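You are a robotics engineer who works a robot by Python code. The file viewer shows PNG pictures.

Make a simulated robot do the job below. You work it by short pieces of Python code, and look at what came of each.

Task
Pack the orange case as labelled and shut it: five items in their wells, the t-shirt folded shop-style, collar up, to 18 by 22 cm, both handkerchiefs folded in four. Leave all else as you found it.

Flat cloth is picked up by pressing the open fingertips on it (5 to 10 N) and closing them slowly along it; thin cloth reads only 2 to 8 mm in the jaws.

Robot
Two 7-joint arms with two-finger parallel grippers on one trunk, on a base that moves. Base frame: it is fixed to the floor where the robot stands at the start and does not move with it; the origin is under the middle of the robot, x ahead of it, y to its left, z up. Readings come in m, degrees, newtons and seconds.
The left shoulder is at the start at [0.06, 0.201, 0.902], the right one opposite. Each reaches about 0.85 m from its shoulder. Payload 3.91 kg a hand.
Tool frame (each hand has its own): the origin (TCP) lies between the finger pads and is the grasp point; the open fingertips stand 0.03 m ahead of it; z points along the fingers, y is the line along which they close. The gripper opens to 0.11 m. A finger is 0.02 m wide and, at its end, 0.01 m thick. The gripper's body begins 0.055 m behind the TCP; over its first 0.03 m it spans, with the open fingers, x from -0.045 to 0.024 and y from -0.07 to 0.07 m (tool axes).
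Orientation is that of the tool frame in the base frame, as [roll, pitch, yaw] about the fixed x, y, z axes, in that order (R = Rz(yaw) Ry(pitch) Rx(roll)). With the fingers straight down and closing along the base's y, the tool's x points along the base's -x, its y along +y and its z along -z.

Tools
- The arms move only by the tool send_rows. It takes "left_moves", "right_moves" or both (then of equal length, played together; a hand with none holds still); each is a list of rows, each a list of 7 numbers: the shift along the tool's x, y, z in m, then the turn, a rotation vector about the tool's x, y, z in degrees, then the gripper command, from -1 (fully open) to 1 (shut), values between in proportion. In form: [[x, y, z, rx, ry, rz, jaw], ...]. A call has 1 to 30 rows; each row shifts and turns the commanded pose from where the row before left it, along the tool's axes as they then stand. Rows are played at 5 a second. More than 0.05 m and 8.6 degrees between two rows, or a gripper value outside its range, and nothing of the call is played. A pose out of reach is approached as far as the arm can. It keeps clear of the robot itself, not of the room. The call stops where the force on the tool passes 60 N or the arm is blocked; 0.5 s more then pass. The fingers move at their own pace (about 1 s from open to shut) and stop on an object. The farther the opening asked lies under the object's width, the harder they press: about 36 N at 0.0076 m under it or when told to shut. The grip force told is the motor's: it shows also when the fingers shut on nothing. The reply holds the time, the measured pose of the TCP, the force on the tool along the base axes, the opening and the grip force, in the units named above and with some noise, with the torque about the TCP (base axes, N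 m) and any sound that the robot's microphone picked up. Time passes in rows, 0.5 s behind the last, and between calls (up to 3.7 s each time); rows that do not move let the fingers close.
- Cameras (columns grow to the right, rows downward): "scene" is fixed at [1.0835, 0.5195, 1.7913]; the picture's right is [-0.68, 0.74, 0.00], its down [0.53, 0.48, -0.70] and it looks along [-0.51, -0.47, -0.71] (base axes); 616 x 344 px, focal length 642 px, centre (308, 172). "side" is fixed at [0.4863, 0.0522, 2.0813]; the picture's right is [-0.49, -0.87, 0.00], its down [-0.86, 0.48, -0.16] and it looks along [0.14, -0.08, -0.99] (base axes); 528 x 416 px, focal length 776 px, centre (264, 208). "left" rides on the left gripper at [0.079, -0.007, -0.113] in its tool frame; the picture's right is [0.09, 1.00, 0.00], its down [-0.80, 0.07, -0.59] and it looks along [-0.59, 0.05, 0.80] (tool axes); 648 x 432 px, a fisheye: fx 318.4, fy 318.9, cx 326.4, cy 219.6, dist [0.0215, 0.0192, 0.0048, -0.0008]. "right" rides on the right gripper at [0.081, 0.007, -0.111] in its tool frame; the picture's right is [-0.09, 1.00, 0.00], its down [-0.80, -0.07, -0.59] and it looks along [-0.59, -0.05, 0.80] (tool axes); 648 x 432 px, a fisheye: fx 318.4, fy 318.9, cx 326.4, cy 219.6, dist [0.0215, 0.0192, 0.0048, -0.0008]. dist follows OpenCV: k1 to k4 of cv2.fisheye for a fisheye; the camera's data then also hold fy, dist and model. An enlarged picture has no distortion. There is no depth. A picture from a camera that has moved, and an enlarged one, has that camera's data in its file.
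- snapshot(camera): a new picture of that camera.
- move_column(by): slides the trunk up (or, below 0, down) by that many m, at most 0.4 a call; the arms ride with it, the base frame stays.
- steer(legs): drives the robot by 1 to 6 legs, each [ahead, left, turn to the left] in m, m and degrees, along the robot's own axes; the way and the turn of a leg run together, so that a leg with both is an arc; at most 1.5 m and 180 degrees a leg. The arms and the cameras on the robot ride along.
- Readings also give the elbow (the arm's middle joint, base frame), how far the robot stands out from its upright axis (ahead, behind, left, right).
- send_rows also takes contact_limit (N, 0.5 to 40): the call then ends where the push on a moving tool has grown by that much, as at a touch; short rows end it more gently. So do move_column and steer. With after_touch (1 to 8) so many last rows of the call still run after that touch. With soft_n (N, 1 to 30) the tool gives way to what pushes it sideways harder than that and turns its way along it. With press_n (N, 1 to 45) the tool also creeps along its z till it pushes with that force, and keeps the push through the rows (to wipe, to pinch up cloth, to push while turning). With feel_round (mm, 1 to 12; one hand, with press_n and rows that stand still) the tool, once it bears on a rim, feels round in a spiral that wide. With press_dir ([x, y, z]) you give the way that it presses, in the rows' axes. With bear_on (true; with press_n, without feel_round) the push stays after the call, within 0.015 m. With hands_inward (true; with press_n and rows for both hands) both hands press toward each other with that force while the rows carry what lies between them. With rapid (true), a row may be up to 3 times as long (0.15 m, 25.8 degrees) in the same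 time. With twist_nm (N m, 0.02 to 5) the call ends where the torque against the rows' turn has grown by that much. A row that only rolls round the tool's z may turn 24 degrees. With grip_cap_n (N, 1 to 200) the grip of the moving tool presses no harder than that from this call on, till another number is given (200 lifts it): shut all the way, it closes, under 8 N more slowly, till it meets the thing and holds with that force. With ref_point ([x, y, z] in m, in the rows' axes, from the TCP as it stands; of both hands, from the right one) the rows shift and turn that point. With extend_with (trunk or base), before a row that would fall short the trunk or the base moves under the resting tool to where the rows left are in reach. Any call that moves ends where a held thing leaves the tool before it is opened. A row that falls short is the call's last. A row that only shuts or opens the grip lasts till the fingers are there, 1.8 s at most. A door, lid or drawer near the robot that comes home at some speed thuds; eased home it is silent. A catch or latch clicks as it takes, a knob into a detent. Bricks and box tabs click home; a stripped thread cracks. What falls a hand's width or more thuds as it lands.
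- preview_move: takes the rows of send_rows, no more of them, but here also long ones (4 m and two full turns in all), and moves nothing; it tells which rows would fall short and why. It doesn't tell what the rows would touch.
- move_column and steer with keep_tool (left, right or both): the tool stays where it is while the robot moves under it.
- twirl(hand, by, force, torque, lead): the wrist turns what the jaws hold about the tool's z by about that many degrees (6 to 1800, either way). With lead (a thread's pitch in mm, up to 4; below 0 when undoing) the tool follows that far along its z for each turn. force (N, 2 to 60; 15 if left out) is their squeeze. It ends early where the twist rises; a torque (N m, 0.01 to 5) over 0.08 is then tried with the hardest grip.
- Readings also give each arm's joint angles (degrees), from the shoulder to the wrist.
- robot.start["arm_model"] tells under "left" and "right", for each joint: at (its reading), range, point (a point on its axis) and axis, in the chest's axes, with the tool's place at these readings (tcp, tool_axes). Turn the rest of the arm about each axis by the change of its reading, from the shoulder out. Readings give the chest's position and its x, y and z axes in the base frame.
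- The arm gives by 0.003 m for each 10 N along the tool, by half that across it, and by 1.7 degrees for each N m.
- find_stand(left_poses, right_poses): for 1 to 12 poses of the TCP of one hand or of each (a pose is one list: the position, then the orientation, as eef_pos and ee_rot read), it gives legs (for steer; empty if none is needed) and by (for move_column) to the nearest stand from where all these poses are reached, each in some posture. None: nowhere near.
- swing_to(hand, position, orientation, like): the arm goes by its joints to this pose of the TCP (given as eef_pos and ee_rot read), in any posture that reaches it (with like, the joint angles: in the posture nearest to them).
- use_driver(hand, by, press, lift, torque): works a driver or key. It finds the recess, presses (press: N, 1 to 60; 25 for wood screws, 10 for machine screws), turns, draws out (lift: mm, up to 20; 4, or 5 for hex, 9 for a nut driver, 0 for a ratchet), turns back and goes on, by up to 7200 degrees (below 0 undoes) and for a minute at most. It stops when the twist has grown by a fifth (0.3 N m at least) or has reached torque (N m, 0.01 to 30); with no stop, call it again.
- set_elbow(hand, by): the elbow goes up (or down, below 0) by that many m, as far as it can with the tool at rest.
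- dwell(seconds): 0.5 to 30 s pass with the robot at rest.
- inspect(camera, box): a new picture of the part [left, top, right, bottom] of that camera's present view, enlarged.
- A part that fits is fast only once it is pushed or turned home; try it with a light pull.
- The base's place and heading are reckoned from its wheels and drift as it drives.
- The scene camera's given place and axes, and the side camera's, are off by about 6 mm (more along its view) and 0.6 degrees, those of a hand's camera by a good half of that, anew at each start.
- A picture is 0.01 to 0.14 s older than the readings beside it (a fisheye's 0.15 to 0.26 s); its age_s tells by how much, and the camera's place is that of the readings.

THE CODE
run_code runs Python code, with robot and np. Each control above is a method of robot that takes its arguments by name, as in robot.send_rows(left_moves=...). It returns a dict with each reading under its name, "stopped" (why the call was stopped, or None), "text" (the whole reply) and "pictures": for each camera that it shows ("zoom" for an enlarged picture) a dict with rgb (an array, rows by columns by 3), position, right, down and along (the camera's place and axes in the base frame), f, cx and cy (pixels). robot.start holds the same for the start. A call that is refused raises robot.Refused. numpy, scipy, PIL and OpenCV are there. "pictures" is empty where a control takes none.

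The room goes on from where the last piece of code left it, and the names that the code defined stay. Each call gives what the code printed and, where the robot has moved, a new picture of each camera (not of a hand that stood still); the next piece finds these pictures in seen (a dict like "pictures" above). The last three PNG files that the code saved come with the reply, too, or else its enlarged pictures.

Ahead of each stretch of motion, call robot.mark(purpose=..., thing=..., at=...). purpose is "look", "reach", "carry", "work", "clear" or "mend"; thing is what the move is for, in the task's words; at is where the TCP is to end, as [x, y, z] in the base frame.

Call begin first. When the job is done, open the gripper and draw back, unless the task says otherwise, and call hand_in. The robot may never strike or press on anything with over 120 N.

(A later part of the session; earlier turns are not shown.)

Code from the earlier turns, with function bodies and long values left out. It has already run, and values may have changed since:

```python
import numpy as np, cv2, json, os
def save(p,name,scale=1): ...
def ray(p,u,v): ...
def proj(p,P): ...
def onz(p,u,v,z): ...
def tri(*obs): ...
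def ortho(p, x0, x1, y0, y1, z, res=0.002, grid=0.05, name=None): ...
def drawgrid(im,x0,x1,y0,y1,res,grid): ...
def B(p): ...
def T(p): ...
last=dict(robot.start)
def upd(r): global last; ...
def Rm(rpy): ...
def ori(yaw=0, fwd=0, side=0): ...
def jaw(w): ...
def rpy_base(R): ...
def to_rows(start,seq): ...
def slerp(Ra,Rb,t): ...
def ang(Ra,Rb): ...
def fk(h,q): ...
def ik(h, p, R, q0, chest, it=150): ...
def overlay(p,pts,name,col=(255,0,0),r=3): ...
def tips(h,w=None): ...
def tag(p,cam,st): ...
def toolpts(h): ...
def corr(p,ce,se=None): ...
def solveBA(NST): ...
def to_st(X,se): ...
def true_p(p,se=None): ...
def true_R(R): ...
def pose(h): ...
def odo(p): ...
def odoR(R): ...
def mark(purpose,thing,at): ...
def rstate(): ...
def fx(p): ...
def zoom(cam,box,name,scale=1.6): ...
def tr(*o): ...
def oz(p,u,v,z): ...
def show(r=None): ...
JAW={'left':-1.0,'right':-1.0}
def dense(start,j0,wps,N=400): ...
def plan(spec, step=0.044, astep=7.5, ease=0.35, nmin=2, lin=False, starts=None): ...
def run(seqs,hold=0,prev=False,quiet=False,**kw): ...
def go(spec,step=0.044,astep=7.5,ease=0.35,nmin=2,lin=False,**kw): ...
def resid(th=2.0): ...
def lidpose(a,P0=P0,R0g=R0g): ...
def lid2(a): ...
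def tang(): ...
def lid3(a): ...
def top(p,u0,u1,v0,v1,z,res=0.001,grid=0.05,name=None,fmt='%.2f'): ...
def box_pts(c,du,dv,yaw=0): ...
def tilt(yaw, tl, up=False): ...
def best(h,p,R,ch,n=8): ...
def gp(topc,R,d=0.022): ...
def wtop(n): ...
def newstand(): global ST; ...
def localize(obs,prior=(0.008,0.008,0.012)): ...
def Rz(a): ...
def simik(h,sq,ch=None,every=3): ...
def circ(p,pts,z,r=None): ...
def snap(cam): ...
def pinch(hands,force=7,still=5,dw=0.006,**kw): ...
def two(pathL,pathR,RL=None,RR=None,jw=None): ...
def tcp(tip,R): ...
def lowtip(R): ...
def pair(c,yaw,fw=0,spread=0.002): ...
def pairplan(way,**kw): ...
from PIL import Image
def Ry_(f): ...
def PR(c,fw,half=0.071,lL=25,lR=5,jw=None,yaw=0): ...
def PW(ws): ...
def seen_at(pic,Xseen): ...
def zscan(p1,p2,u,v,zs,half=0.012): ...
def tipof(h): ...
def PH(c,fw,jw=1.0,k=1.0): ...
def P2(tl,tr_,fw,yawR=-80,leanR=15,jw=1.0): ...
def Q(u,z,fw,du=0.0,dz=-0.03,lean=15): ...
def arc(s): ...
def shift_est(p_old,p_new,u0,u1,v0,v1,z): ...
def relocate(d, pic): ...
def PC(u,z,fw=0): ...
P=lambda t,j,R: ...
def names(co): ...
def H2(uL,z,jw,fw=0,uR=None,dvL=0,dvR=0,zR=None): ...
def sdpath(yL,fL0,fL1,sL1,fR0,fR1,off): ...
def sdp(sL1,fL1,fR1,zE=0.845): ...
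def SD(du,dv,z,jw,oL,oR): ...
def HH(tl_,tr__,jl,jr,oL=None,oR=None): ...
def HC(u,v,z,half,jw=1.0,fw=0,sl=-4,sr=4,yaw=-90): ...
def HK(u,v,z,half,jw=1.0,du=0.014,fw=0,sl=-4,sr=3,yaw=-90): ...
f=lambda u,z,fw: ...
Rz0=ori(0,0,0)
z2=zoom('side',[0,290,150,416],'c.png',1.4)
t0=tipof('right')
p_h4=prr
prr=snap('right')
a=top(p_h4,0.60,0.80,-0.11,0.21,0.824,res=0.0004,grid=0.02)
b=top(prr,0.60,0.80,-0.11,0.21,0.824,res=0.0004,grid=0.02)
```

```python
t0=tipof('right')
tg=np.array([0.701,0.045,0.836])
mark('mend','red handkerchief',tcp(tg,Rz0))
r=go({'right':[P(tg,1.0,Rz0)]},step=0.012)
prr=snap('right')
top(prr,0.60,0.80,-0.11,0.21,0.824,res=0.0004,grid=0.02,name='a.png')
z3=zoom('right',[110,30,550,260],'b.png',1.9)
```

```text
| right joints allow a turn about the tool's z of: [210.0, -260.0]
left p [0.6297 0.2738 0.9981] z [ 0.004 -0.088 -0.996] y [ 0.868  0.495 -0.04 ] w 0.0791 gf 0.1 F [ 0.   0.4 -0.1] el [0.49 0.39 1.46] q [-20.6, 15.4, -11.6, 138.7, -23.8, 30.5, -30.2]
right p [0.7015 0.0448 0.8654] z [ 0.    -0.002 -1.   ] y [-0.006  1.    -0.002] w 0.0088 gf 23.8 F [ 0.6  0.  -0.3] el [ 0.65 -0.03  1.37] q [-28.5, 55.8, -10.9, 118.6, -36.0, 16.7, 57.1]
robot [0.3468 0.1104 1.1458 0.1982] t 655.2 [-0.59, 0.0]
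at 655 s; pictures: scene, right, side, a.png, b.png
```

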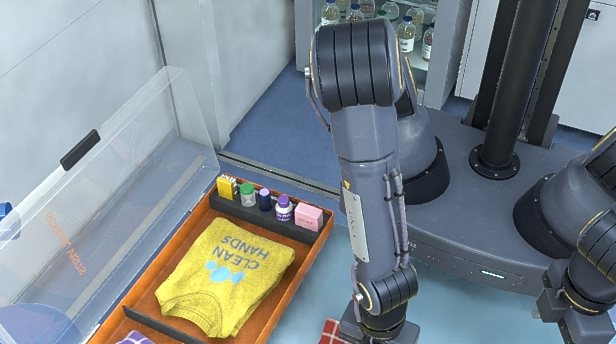

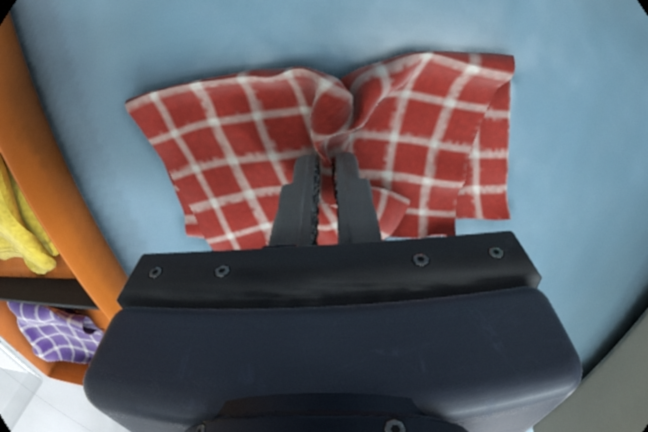

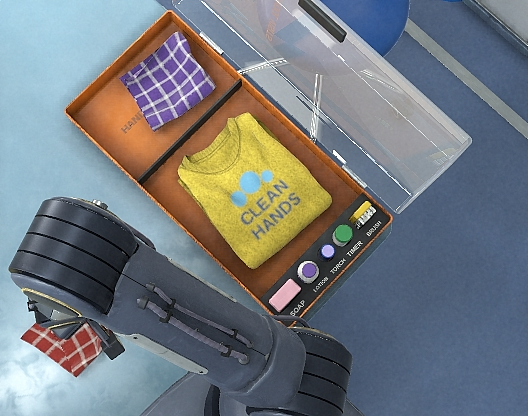

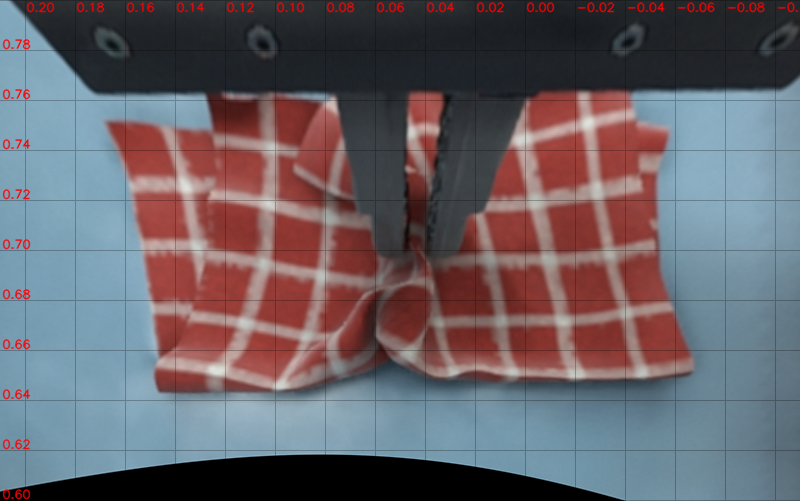

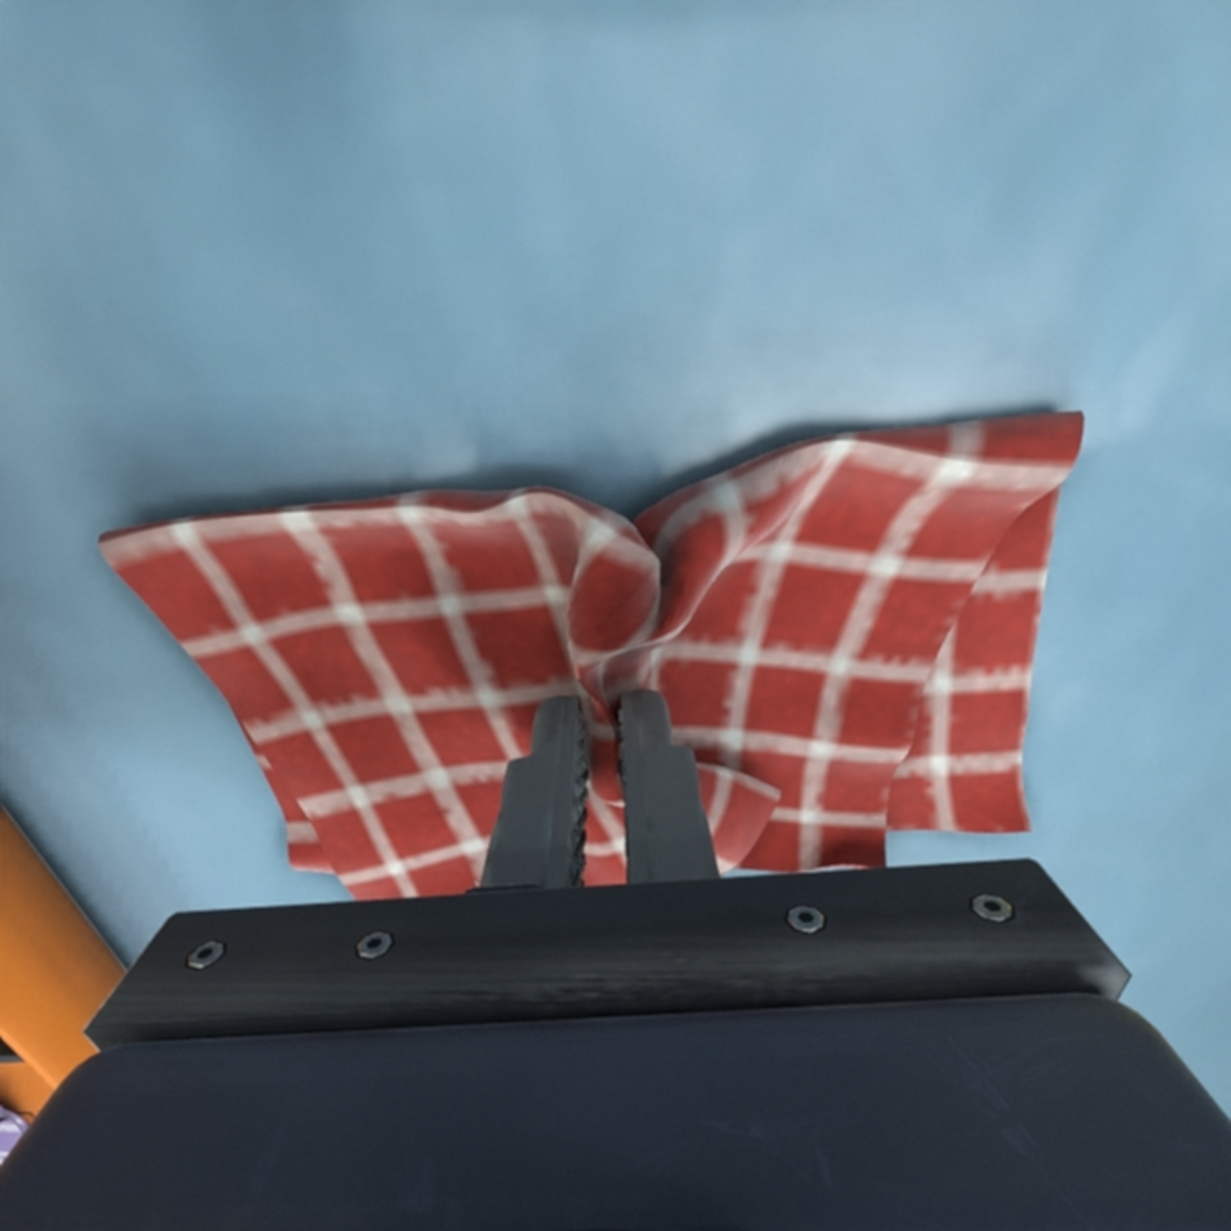

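```python
t0=tipof('right')
tg=np.array([0.703,0.047,0.8235])
mark('mend','red handkerchief',tcp(tg,Rz0))
w0=0.036
r=run({'right':[P(t0,jaw(w0),Rz0)]*3+[P(t0*0.5+tg*0.5,jaw(w0),Rz0),P(tg,jaw(w0),Rz0)]},quiet=True)
rows=[[0,0,0,0,0,0,jaw(w0)]]*2+[[0,0,0,0,0,0,jaw(w0+0.006*(k+1))] for k in range(11)]
r=robot.send_rows(right_moves=rows,press_n=3); JAW['right']=rows[-1][6]; show(r)
prr=snap('right')
top(prr,0.60,0.80,-0.11,0.21,0.824,res=0.0004,grid=0.02,name='a.png')
z3=zoom('right',[70,30,590,260],'b.png',1.9)
```

```text
| right joints allow a turn about the tool's z of: [210.0, -260.0]
left p [0.6297 0.2738 0.998 ] z [ 0.004 -0.088 -0.996] y [ 0.868  0.495 -0.04 ] w 0.0791 gf 0.1 F [ 0.   0.1 -0.2] el [0.49 0.39 1.46] q [-20.6, 15.4, -11.6, 138.7, -23.8, 30.5, -30.2]
right p [0.7037 0.0473 0.8514] z [-0.    -0.003 -1.   ] y [ 0.004  1.    -0.003] w 0.1018 gf 0.0 F [-0.   0.2  3. ] el [ 0.66 -0.02  1.36] q [-28.8, 58.7, -11.8, 117.3, -35.8, 14.9, 57.8]
robot [0.3467 0.1104 1.1458 0.1982] t 659.7 [-0.59, 0.0]
at 660 s; pictures: scene, right, side, a.png, b.png
```

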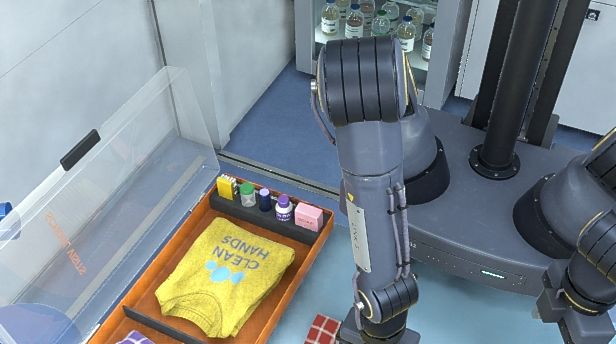

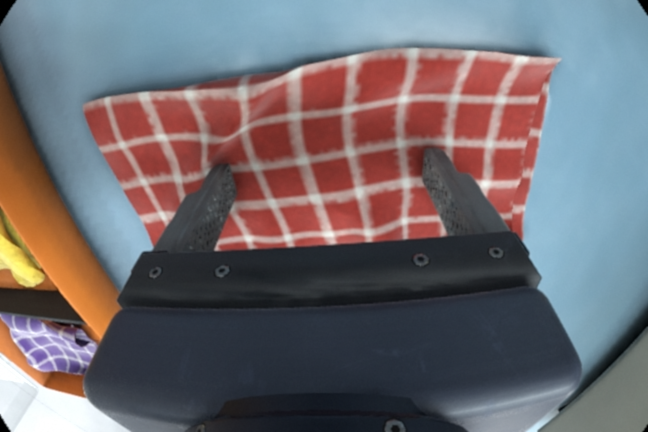

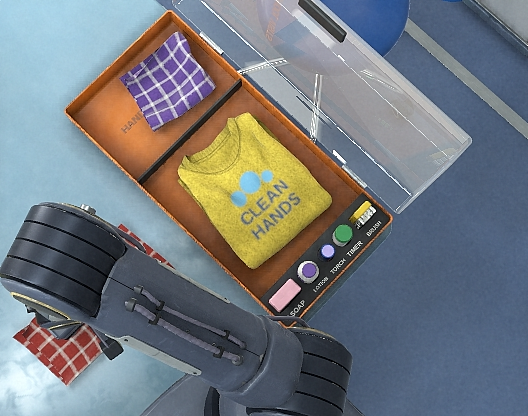

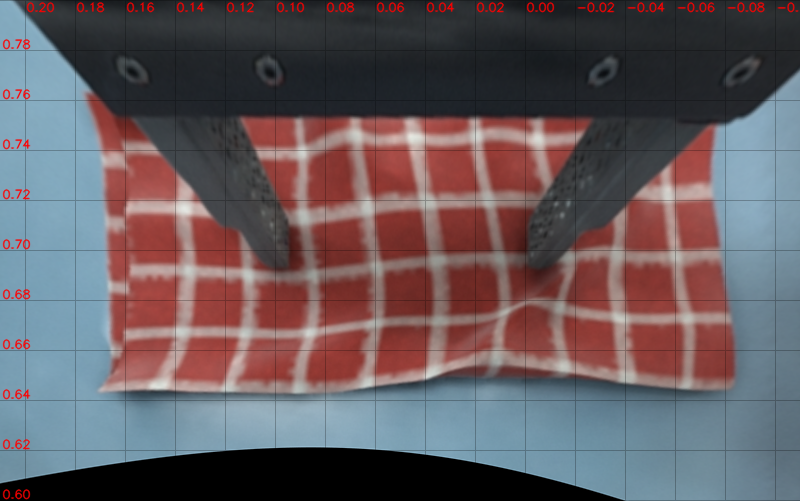

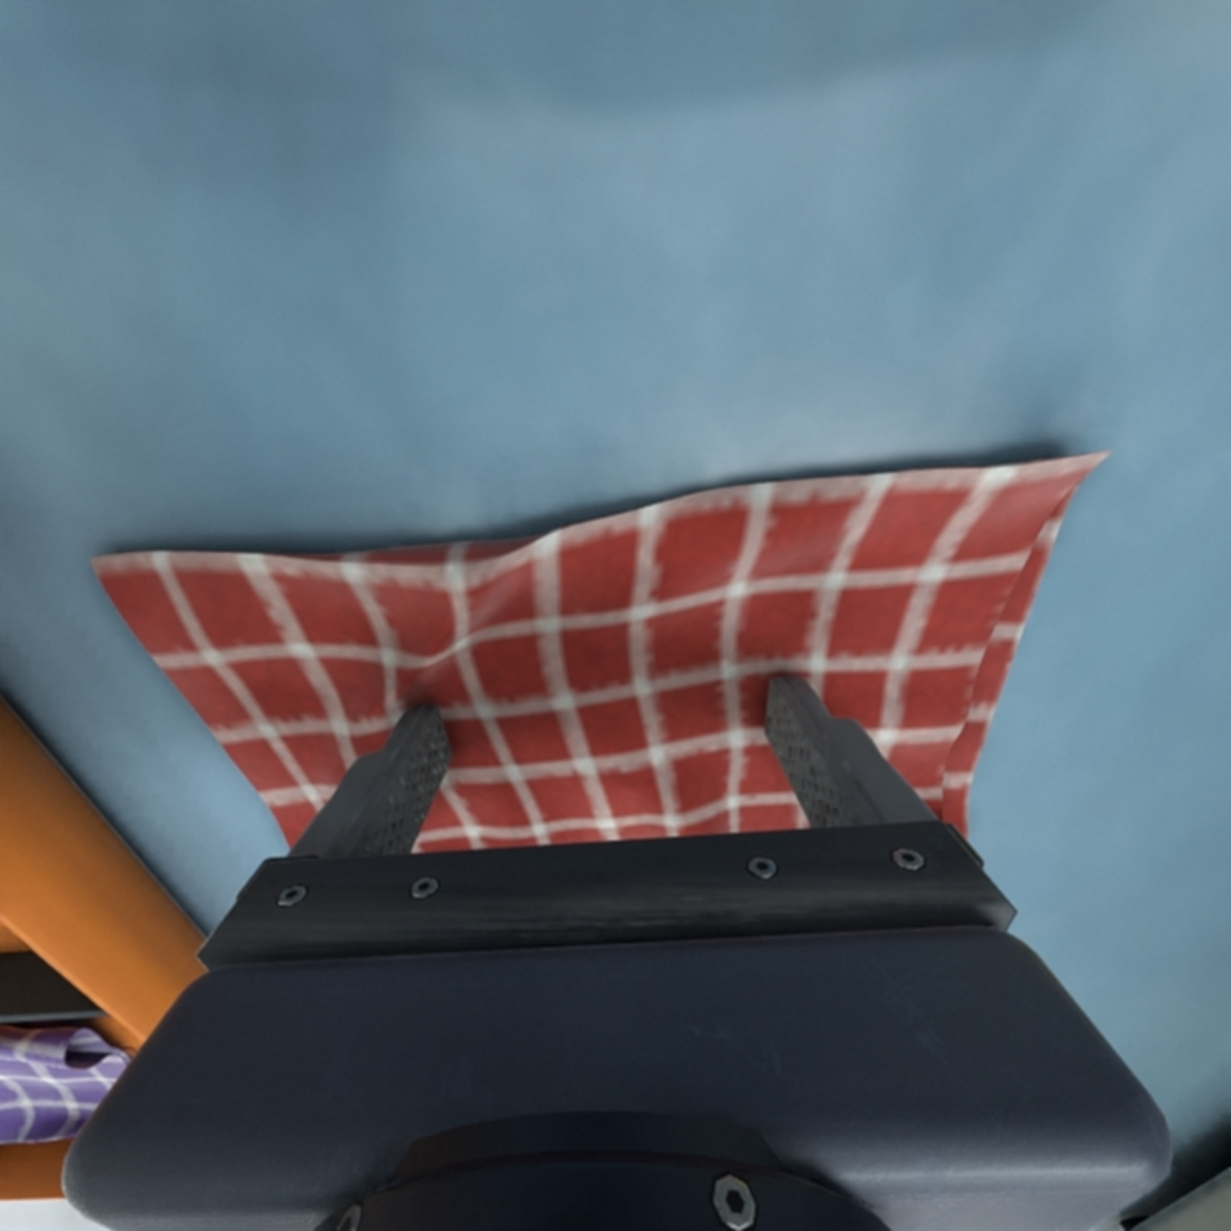

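```python
t0=tipof('right')
tg=np.array([0.706,0.048,0.8232]); w0=0.055
mark('mend','red handkerchief',tcp(tg,Rz0))
up=np.array([0,0,0.014])
r=run({'right':[P(t0+up*0.7,jaw(0.102),Rz0),P(t0+up,jaw(w0),Rz0),P(tg+up,jaw(w0),Rz0),P(tg+up,jaw(w0),Rz0),P(tg+up,jaw(w0),Rz0),P(tg+up*0.6,jaw(w0),Rz0),P(tg,jaw(w0),Rz0)]},quiet=True)
print(last['right_grip_width'],tipof('right'))
p_before=snap('right')
mark('work','red handkerchief',tcp(tg,Rz0))
ws=list(np.arange(w0-0.005,0.0149,-0.005))
rows=[[0,0,0,0,0,0,jaw(w0)]]*4+[[0,0,0,0,0,0,jaw(w)] for w in ws]+[[0,0,0,0,0,0,1.0]]*2
r=robot.send_rows(right_moves=rows,press_n=8); JAW['right']=1.0; show(r)
print(r['stopped'],tipof('right'))
prr=snap('right')
a=top(p_before,0.60,0.80,-0.11,0.21,0.825,res=0.0004,grid=0.02)
b=top(prr,0.60,0.80,-0.11,0.21,0.825,res=0.0004,grid=0.02)
Image.fromarray(np.vstack([a,b])).save('a.png')
z3=zoom('right',[240,40,420,250],'b.png',1.6)
```

```text
0.0549 [0.7057 0.048  0.823 ]
  | right joints allow a turn about the tool's z of: [210.0, -260.0]
left p [0.6295 0.2739 0.9981] z [ 0.004 -0.088 -0.996] y [ 0.868  0.495 -0.04 ] w 0.0791 gf 0.0 F [-0.   0.2 -0.2] el [0.49 0.39 1.46] q [-20.6, 15.4, -11.6, 138.6, -23.8, 30.5, -30.2]
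right p [0.7058 0.0486 0.8514] z [ 0.003  0.002 -1.   ] y [-0.003  1.     0.002] w 0.0024 gf 36.2 F [1.1 0.8 7.5] el [ 0.66 -0.02  1.36] q [-28.7, 58.7, -11.7, 117.0, -35.5, 14.8, 57.0]
robot [0.3464 0.1106 1.1458 0.1982] t 665.6 [-0.59, 0.0]
None [0.7059 0.0486 0.8214]
at 666 s; pictures: scene, right, side, a.png, b.png
```

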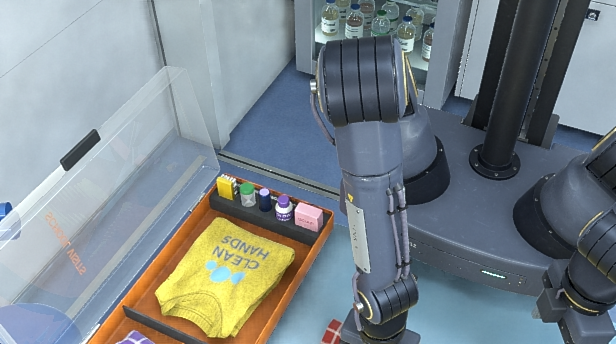

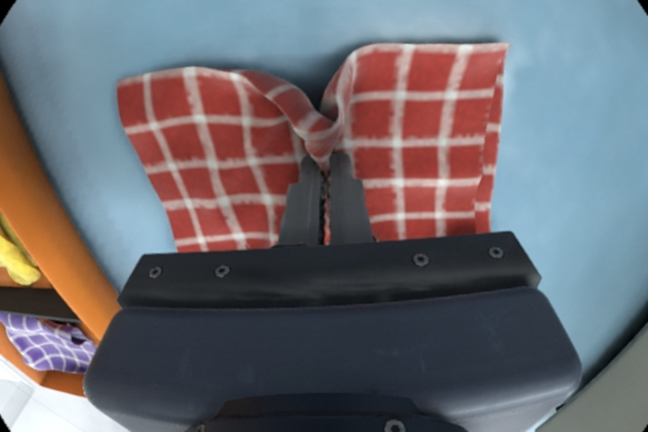

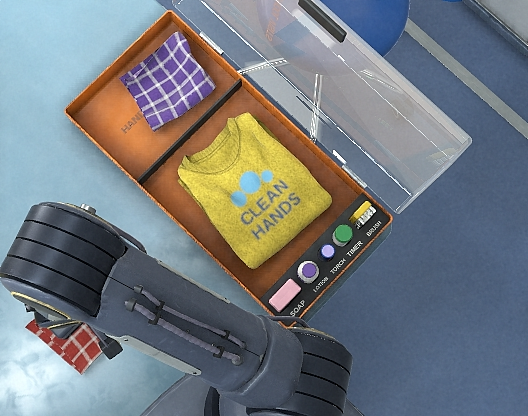

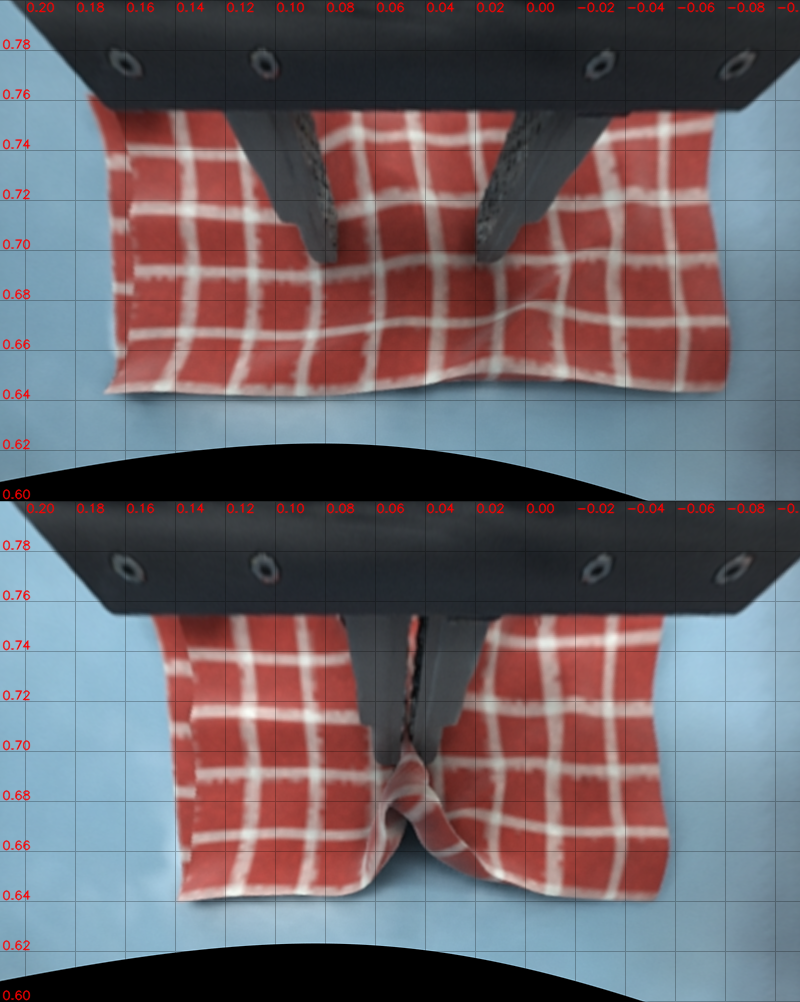

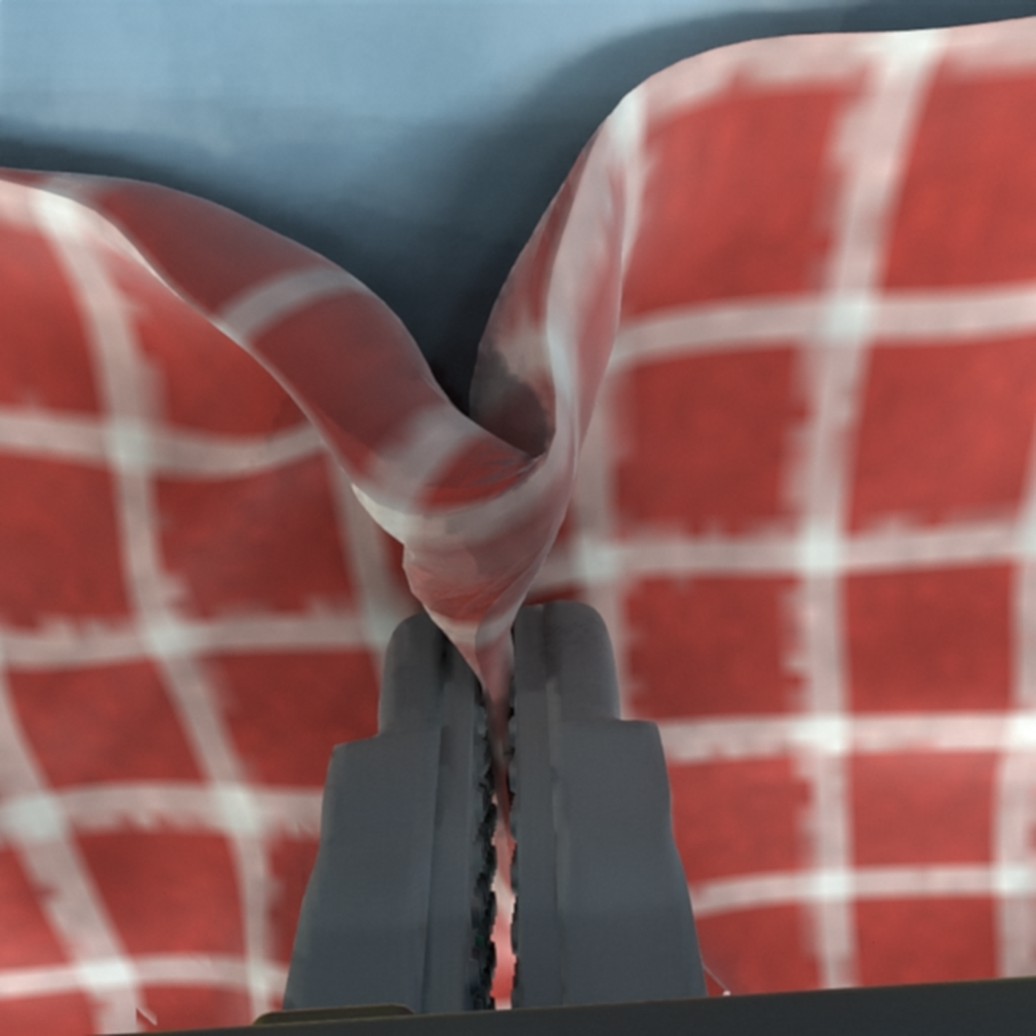

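```python
t0=tipof('right'); p0=prr
mark('carry','red handkerchief',tcp(t0+[0,0,0.055],Rz0))
r=go({'right':[P(t0+[0,0,0.055],1.0,Rz0)]},step=0.014)
prr=snap('right')
a=top(p0,0.60,0.80,-0.11,0.21,0.824,res=0.0004,grid=0.02)
b=top(prr,0.60,0.80,-0.11,0.21,0.824,res=0.0004,grid=0.02)
Image.fromarray(np.vstack([a,b])).save('a.png')
z3=zoom('right',[170,30,490,250],'b.png',1.6)
```

```text
| right joints allow a turn about the tool's z of: [210.0, -260.0]
left p [0.6297 0.2737 0.9981] z [ 0.004 -0.088 -0.996] y [ 0.868  0.495 -0.04 ] w 0.0791 gf 0.1 F [ 0.2  0.2 -0.1] el [0.49 0.39 1.46] q [-20.6, 15.4, -11.6, 138.7, -23.7, 30.5, -30.2]
right p [0.7054 0.0475 0.9032] z [-0.  0. -1.] y [-0.003  1.     0.   ] w 0.0024 gf 36.1 F [-0.  -0.1 -0.6] el [ 0.63 -0.05  1.4 ] q [-28.1, 49.1, -8.0, 119.0, -33.0, 23.4, 54.1]
robot [0.3466 0.1103 1.1458 0.1982] t 667.2 [-0.59, 0.0]
at 667 s; pictures: scene, right, side, a.png, b.png
```

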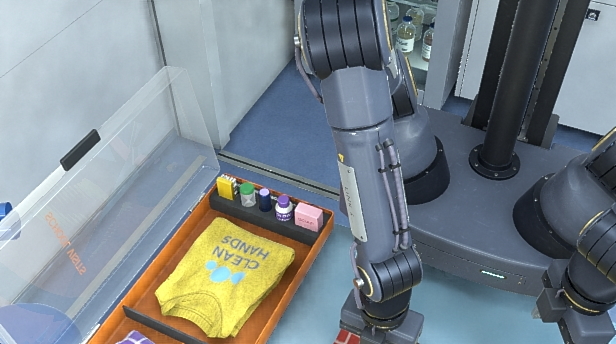

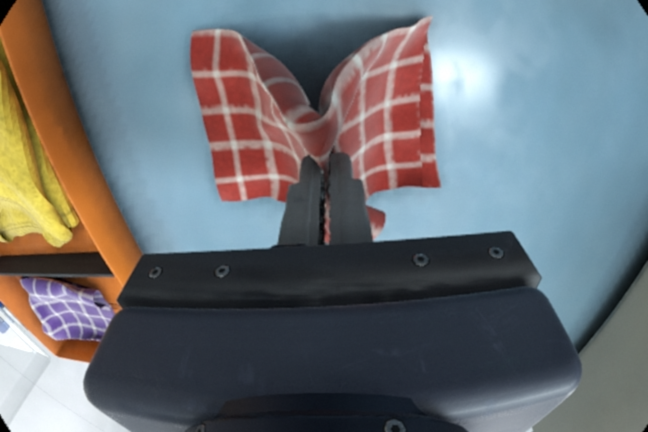

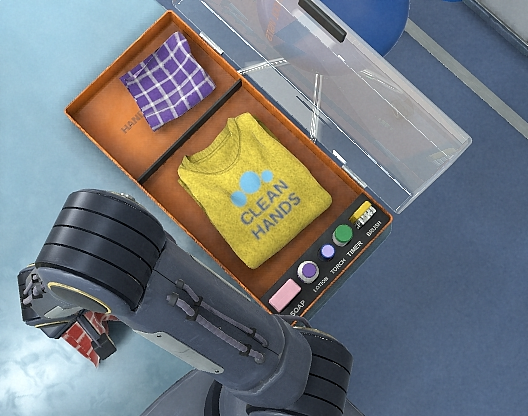

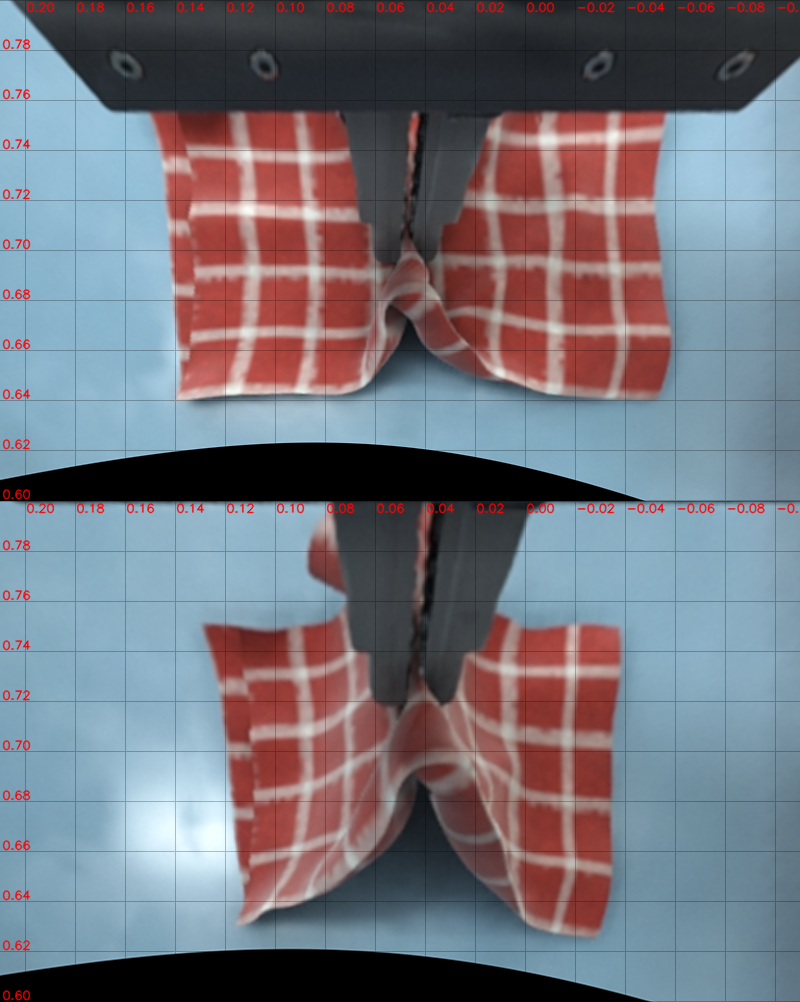

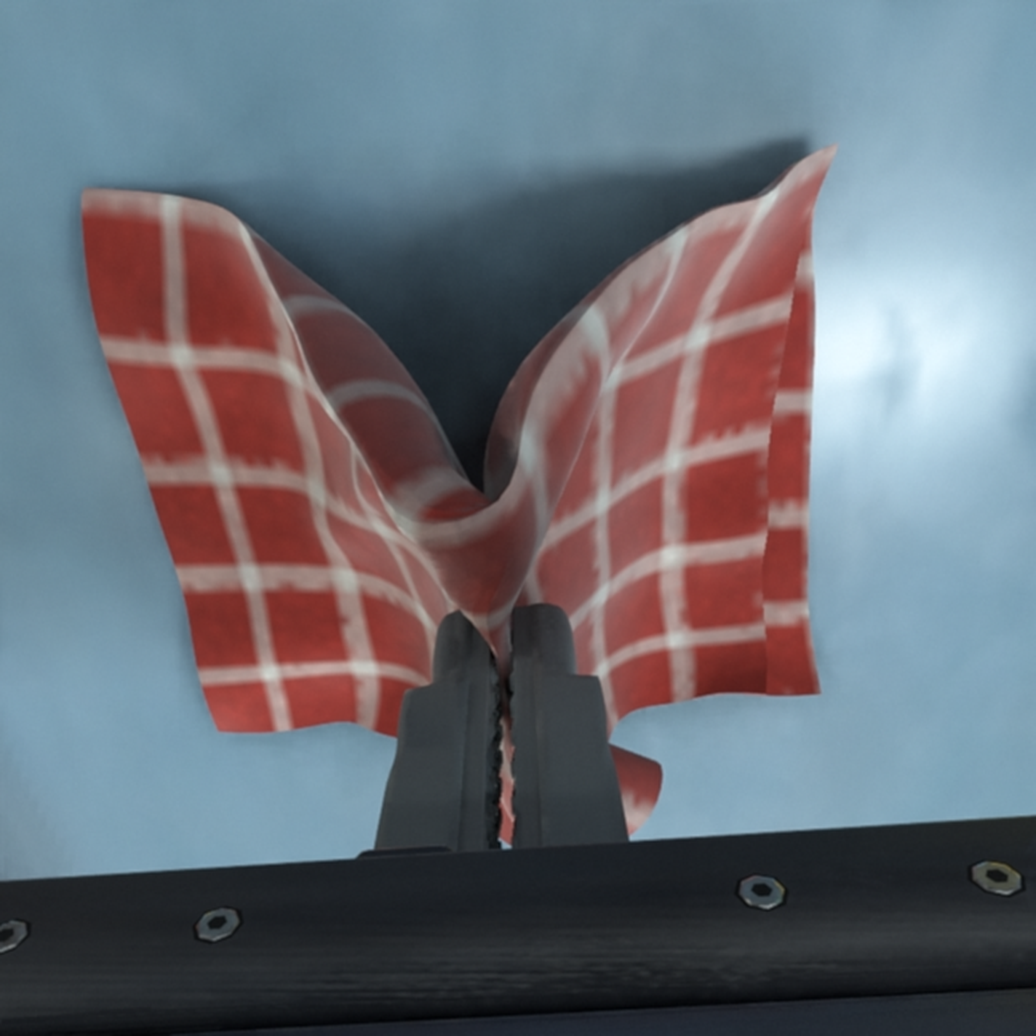

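```python
t0=tipof('right')
spec={'right':[P(t0+[0.004,0,0.045],1.0,Rz0),P([0.76,0.02,0.955],1.0,ori(0,0,4)),P([0.85,-0.03,0.958],1.0,ori(0,0,12)),P([0.882,-0.075,0.953],1.0,ori(0,0,17))]}
mark('carry','red handkerchief',tcp(np.array([0.882,-0.075,0.953]),ori(0,0,17)))
pr=go(spec,step=0.024,prev=True)
if 'every row' in pr['text']:
    r=go(spec,step=0.024)
prr=snap('right')
z3=zoom('right',[170,30,490,250],'b.png',1.6)
z2=zoom('side',[0,10,260,270],'c.png',1.6)
```

```text
14 rows; every row is in reach
  | right joints allow a turn about the tool's z of: [210.0, -200.0]
left p [0.6296 0.2732 0.9982] z [ 0.004 -0.088 -0.996] y [ 0.868  0.495 -0.04 ] w 0.0791 gf 0.1 F [0.  0.1 0.1] el [0.49 0.39 1.46] q [-20.6, 15.4, -11.6, 138.7, -23.8, 30.5, -30.2]
right p [ 0.8822 -0.0851  0.9813] z [ 0.003  0.292 -0.956] y [0.005 0.956 0.292] w 0.0024 gf 35.5 F [ 0.4 -0.2 -0.3] el [ 0.64 -0.22  1.36] q [11.3, 43.9, 9.7, 85.4, -12.6, 51.3, 4.1]
robot [0.347  0.1097 1.1458 0.1982] t 670.5 [-0.59, 0.0]
at 671 s; pictures: scene, right, side, b.png, c.png
```

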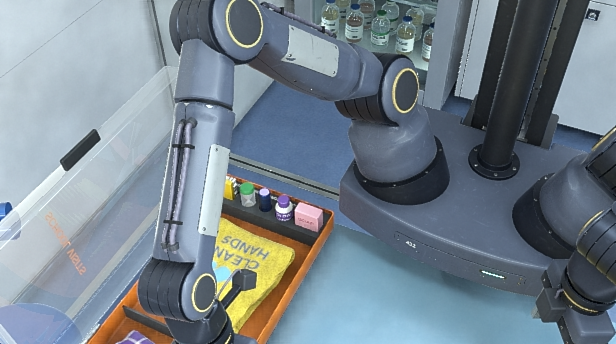

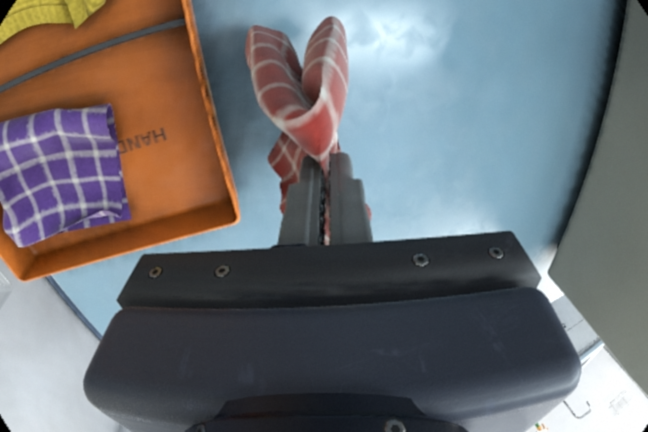

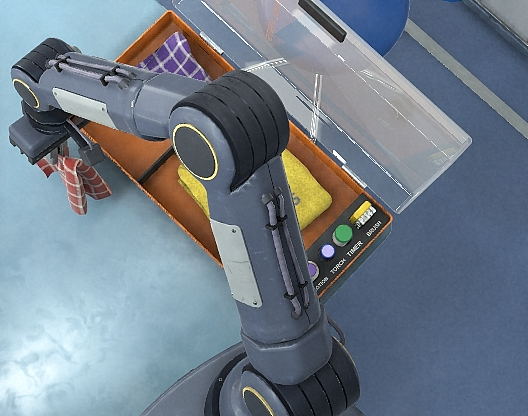

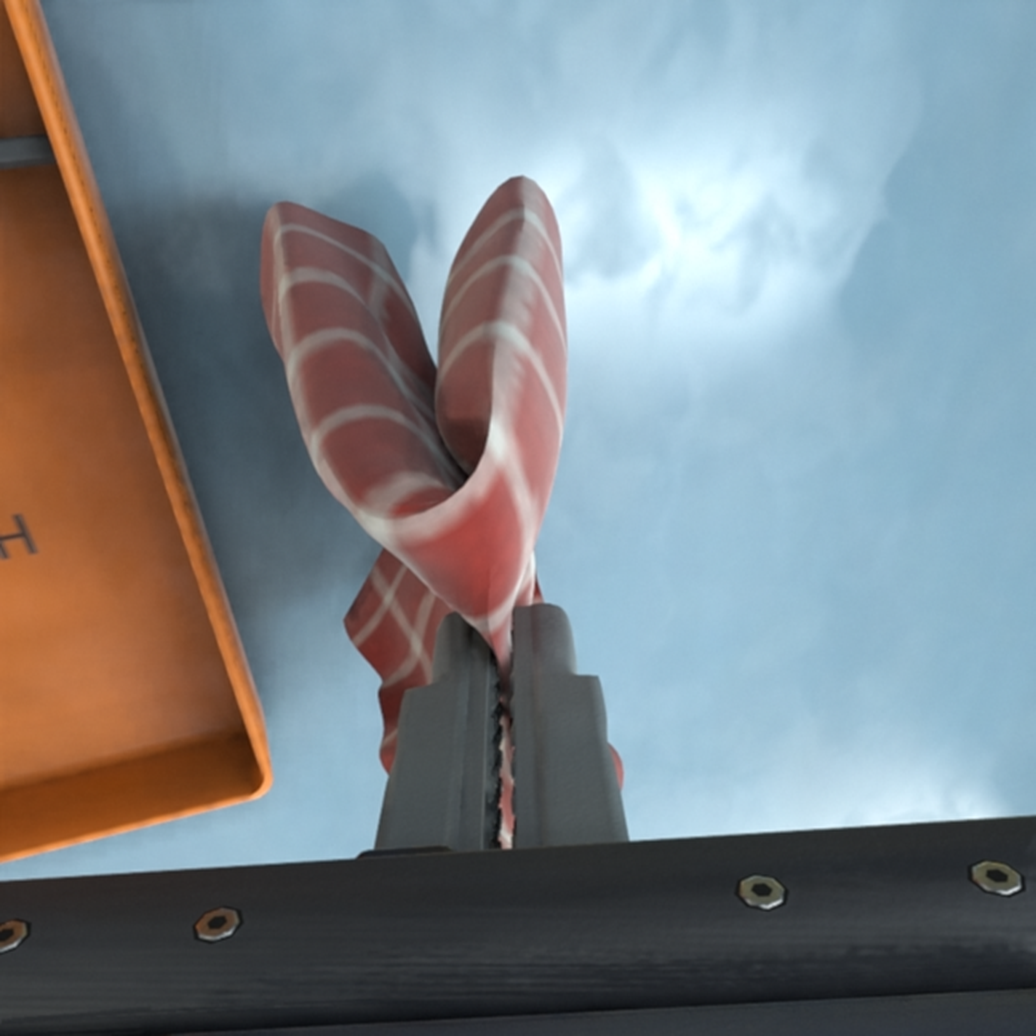

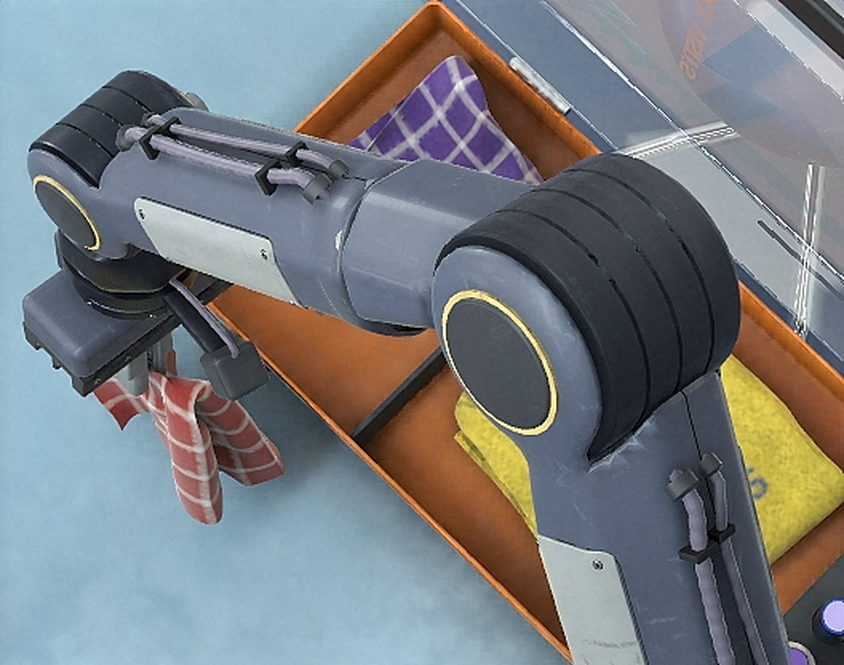

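```python
print(tr((z3,522,178),(z2,208,522)))
print(tr((z3,282,204),(z2,282,474)))
print(tr((z3,375,235),(z2,250,485)))
print(tipof('right'))
top(prr,0.76,1.0,-0.40,-0.08,0.832,res=0.0004,grid=0.02,name='a.png')
```

```text
(array([ 0.8108, -0.0404,  0.8761]), [3.0, 3.0])
(array([ 0.8094, -0.0923,  0.8461]), [1.7, 1.7])
(array([ 0.8176, -0.0726,  0.8505]), [0.9, 0.9])
[ 0.8823 -0.0764  0.9526]
at 671 s; pictures: a.png
```

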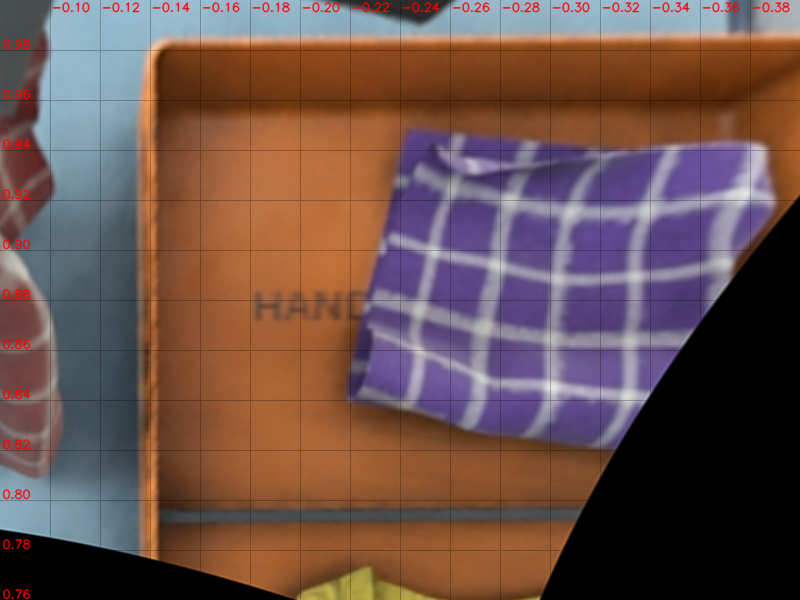

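```python
U=0.886
spec={'right':[P([U,-0.135,0.946],1.0,ori(0,0,21)),P([U,-0.185,0.927],1.0,ori(0,0,23)),P([U,-0.221,0.896],1.0,ori(0,0,22)),P([U,-0.246,0.866],1.0,ori(0,0,19))]}
mark('carry','red handkerchief',tcp(np.array([U,-0.246,0.866]),ori(0,0,19)))
pr=go(spec,step=0.018,prev=True)
if 'every row' in pr['text']:
    r=go(spec,step=0.018)
prr=snap('right')
top(prr,0.76,1.0,-0.40,-0.08,0.834,res=0.0004,grid=0.02,name='a.png')
z3=zoom('right',[200,0,560,260],'b.png',1.6)
z2=zoom('side',[60,10,250,190],'c.png',1.6)
```

```text
13 rows; every row is in reach
  | right joints allow a turn about the tool's z of: [220.0, -170.0]
left p [0.6297 0.2727 0.9982] z [ 0.006 -0.087 -0.996] y [ 0.868  0.495 -0.038] w 0.0791 gf 0.1 F [-0.  -0.1 -0.3] el [0.49 0.39 1.46] q [-20.6, 15.3, -11.6, 138.7, -23.8, 30.5, -30.2]
right p [ 0.8856 -0.2558  0.8942] z [-0.001  0.327 -0.945] y [0.001 0.945 0.327] w 0.0024 gf 35.7 F [ 0.2 -0.3 -0.2] el [ 0.64 -0.3   1.28] q [32.7, 54.5, 11.3, 69.5, -12.0, 56.7, -19.2]
robot [0.3469 0.1092 1.1456 0.1982] t 675.0 [-0.59, 0.0]
at 675 s; pictures: scene, right, side, a.png, b.png, c.png
```

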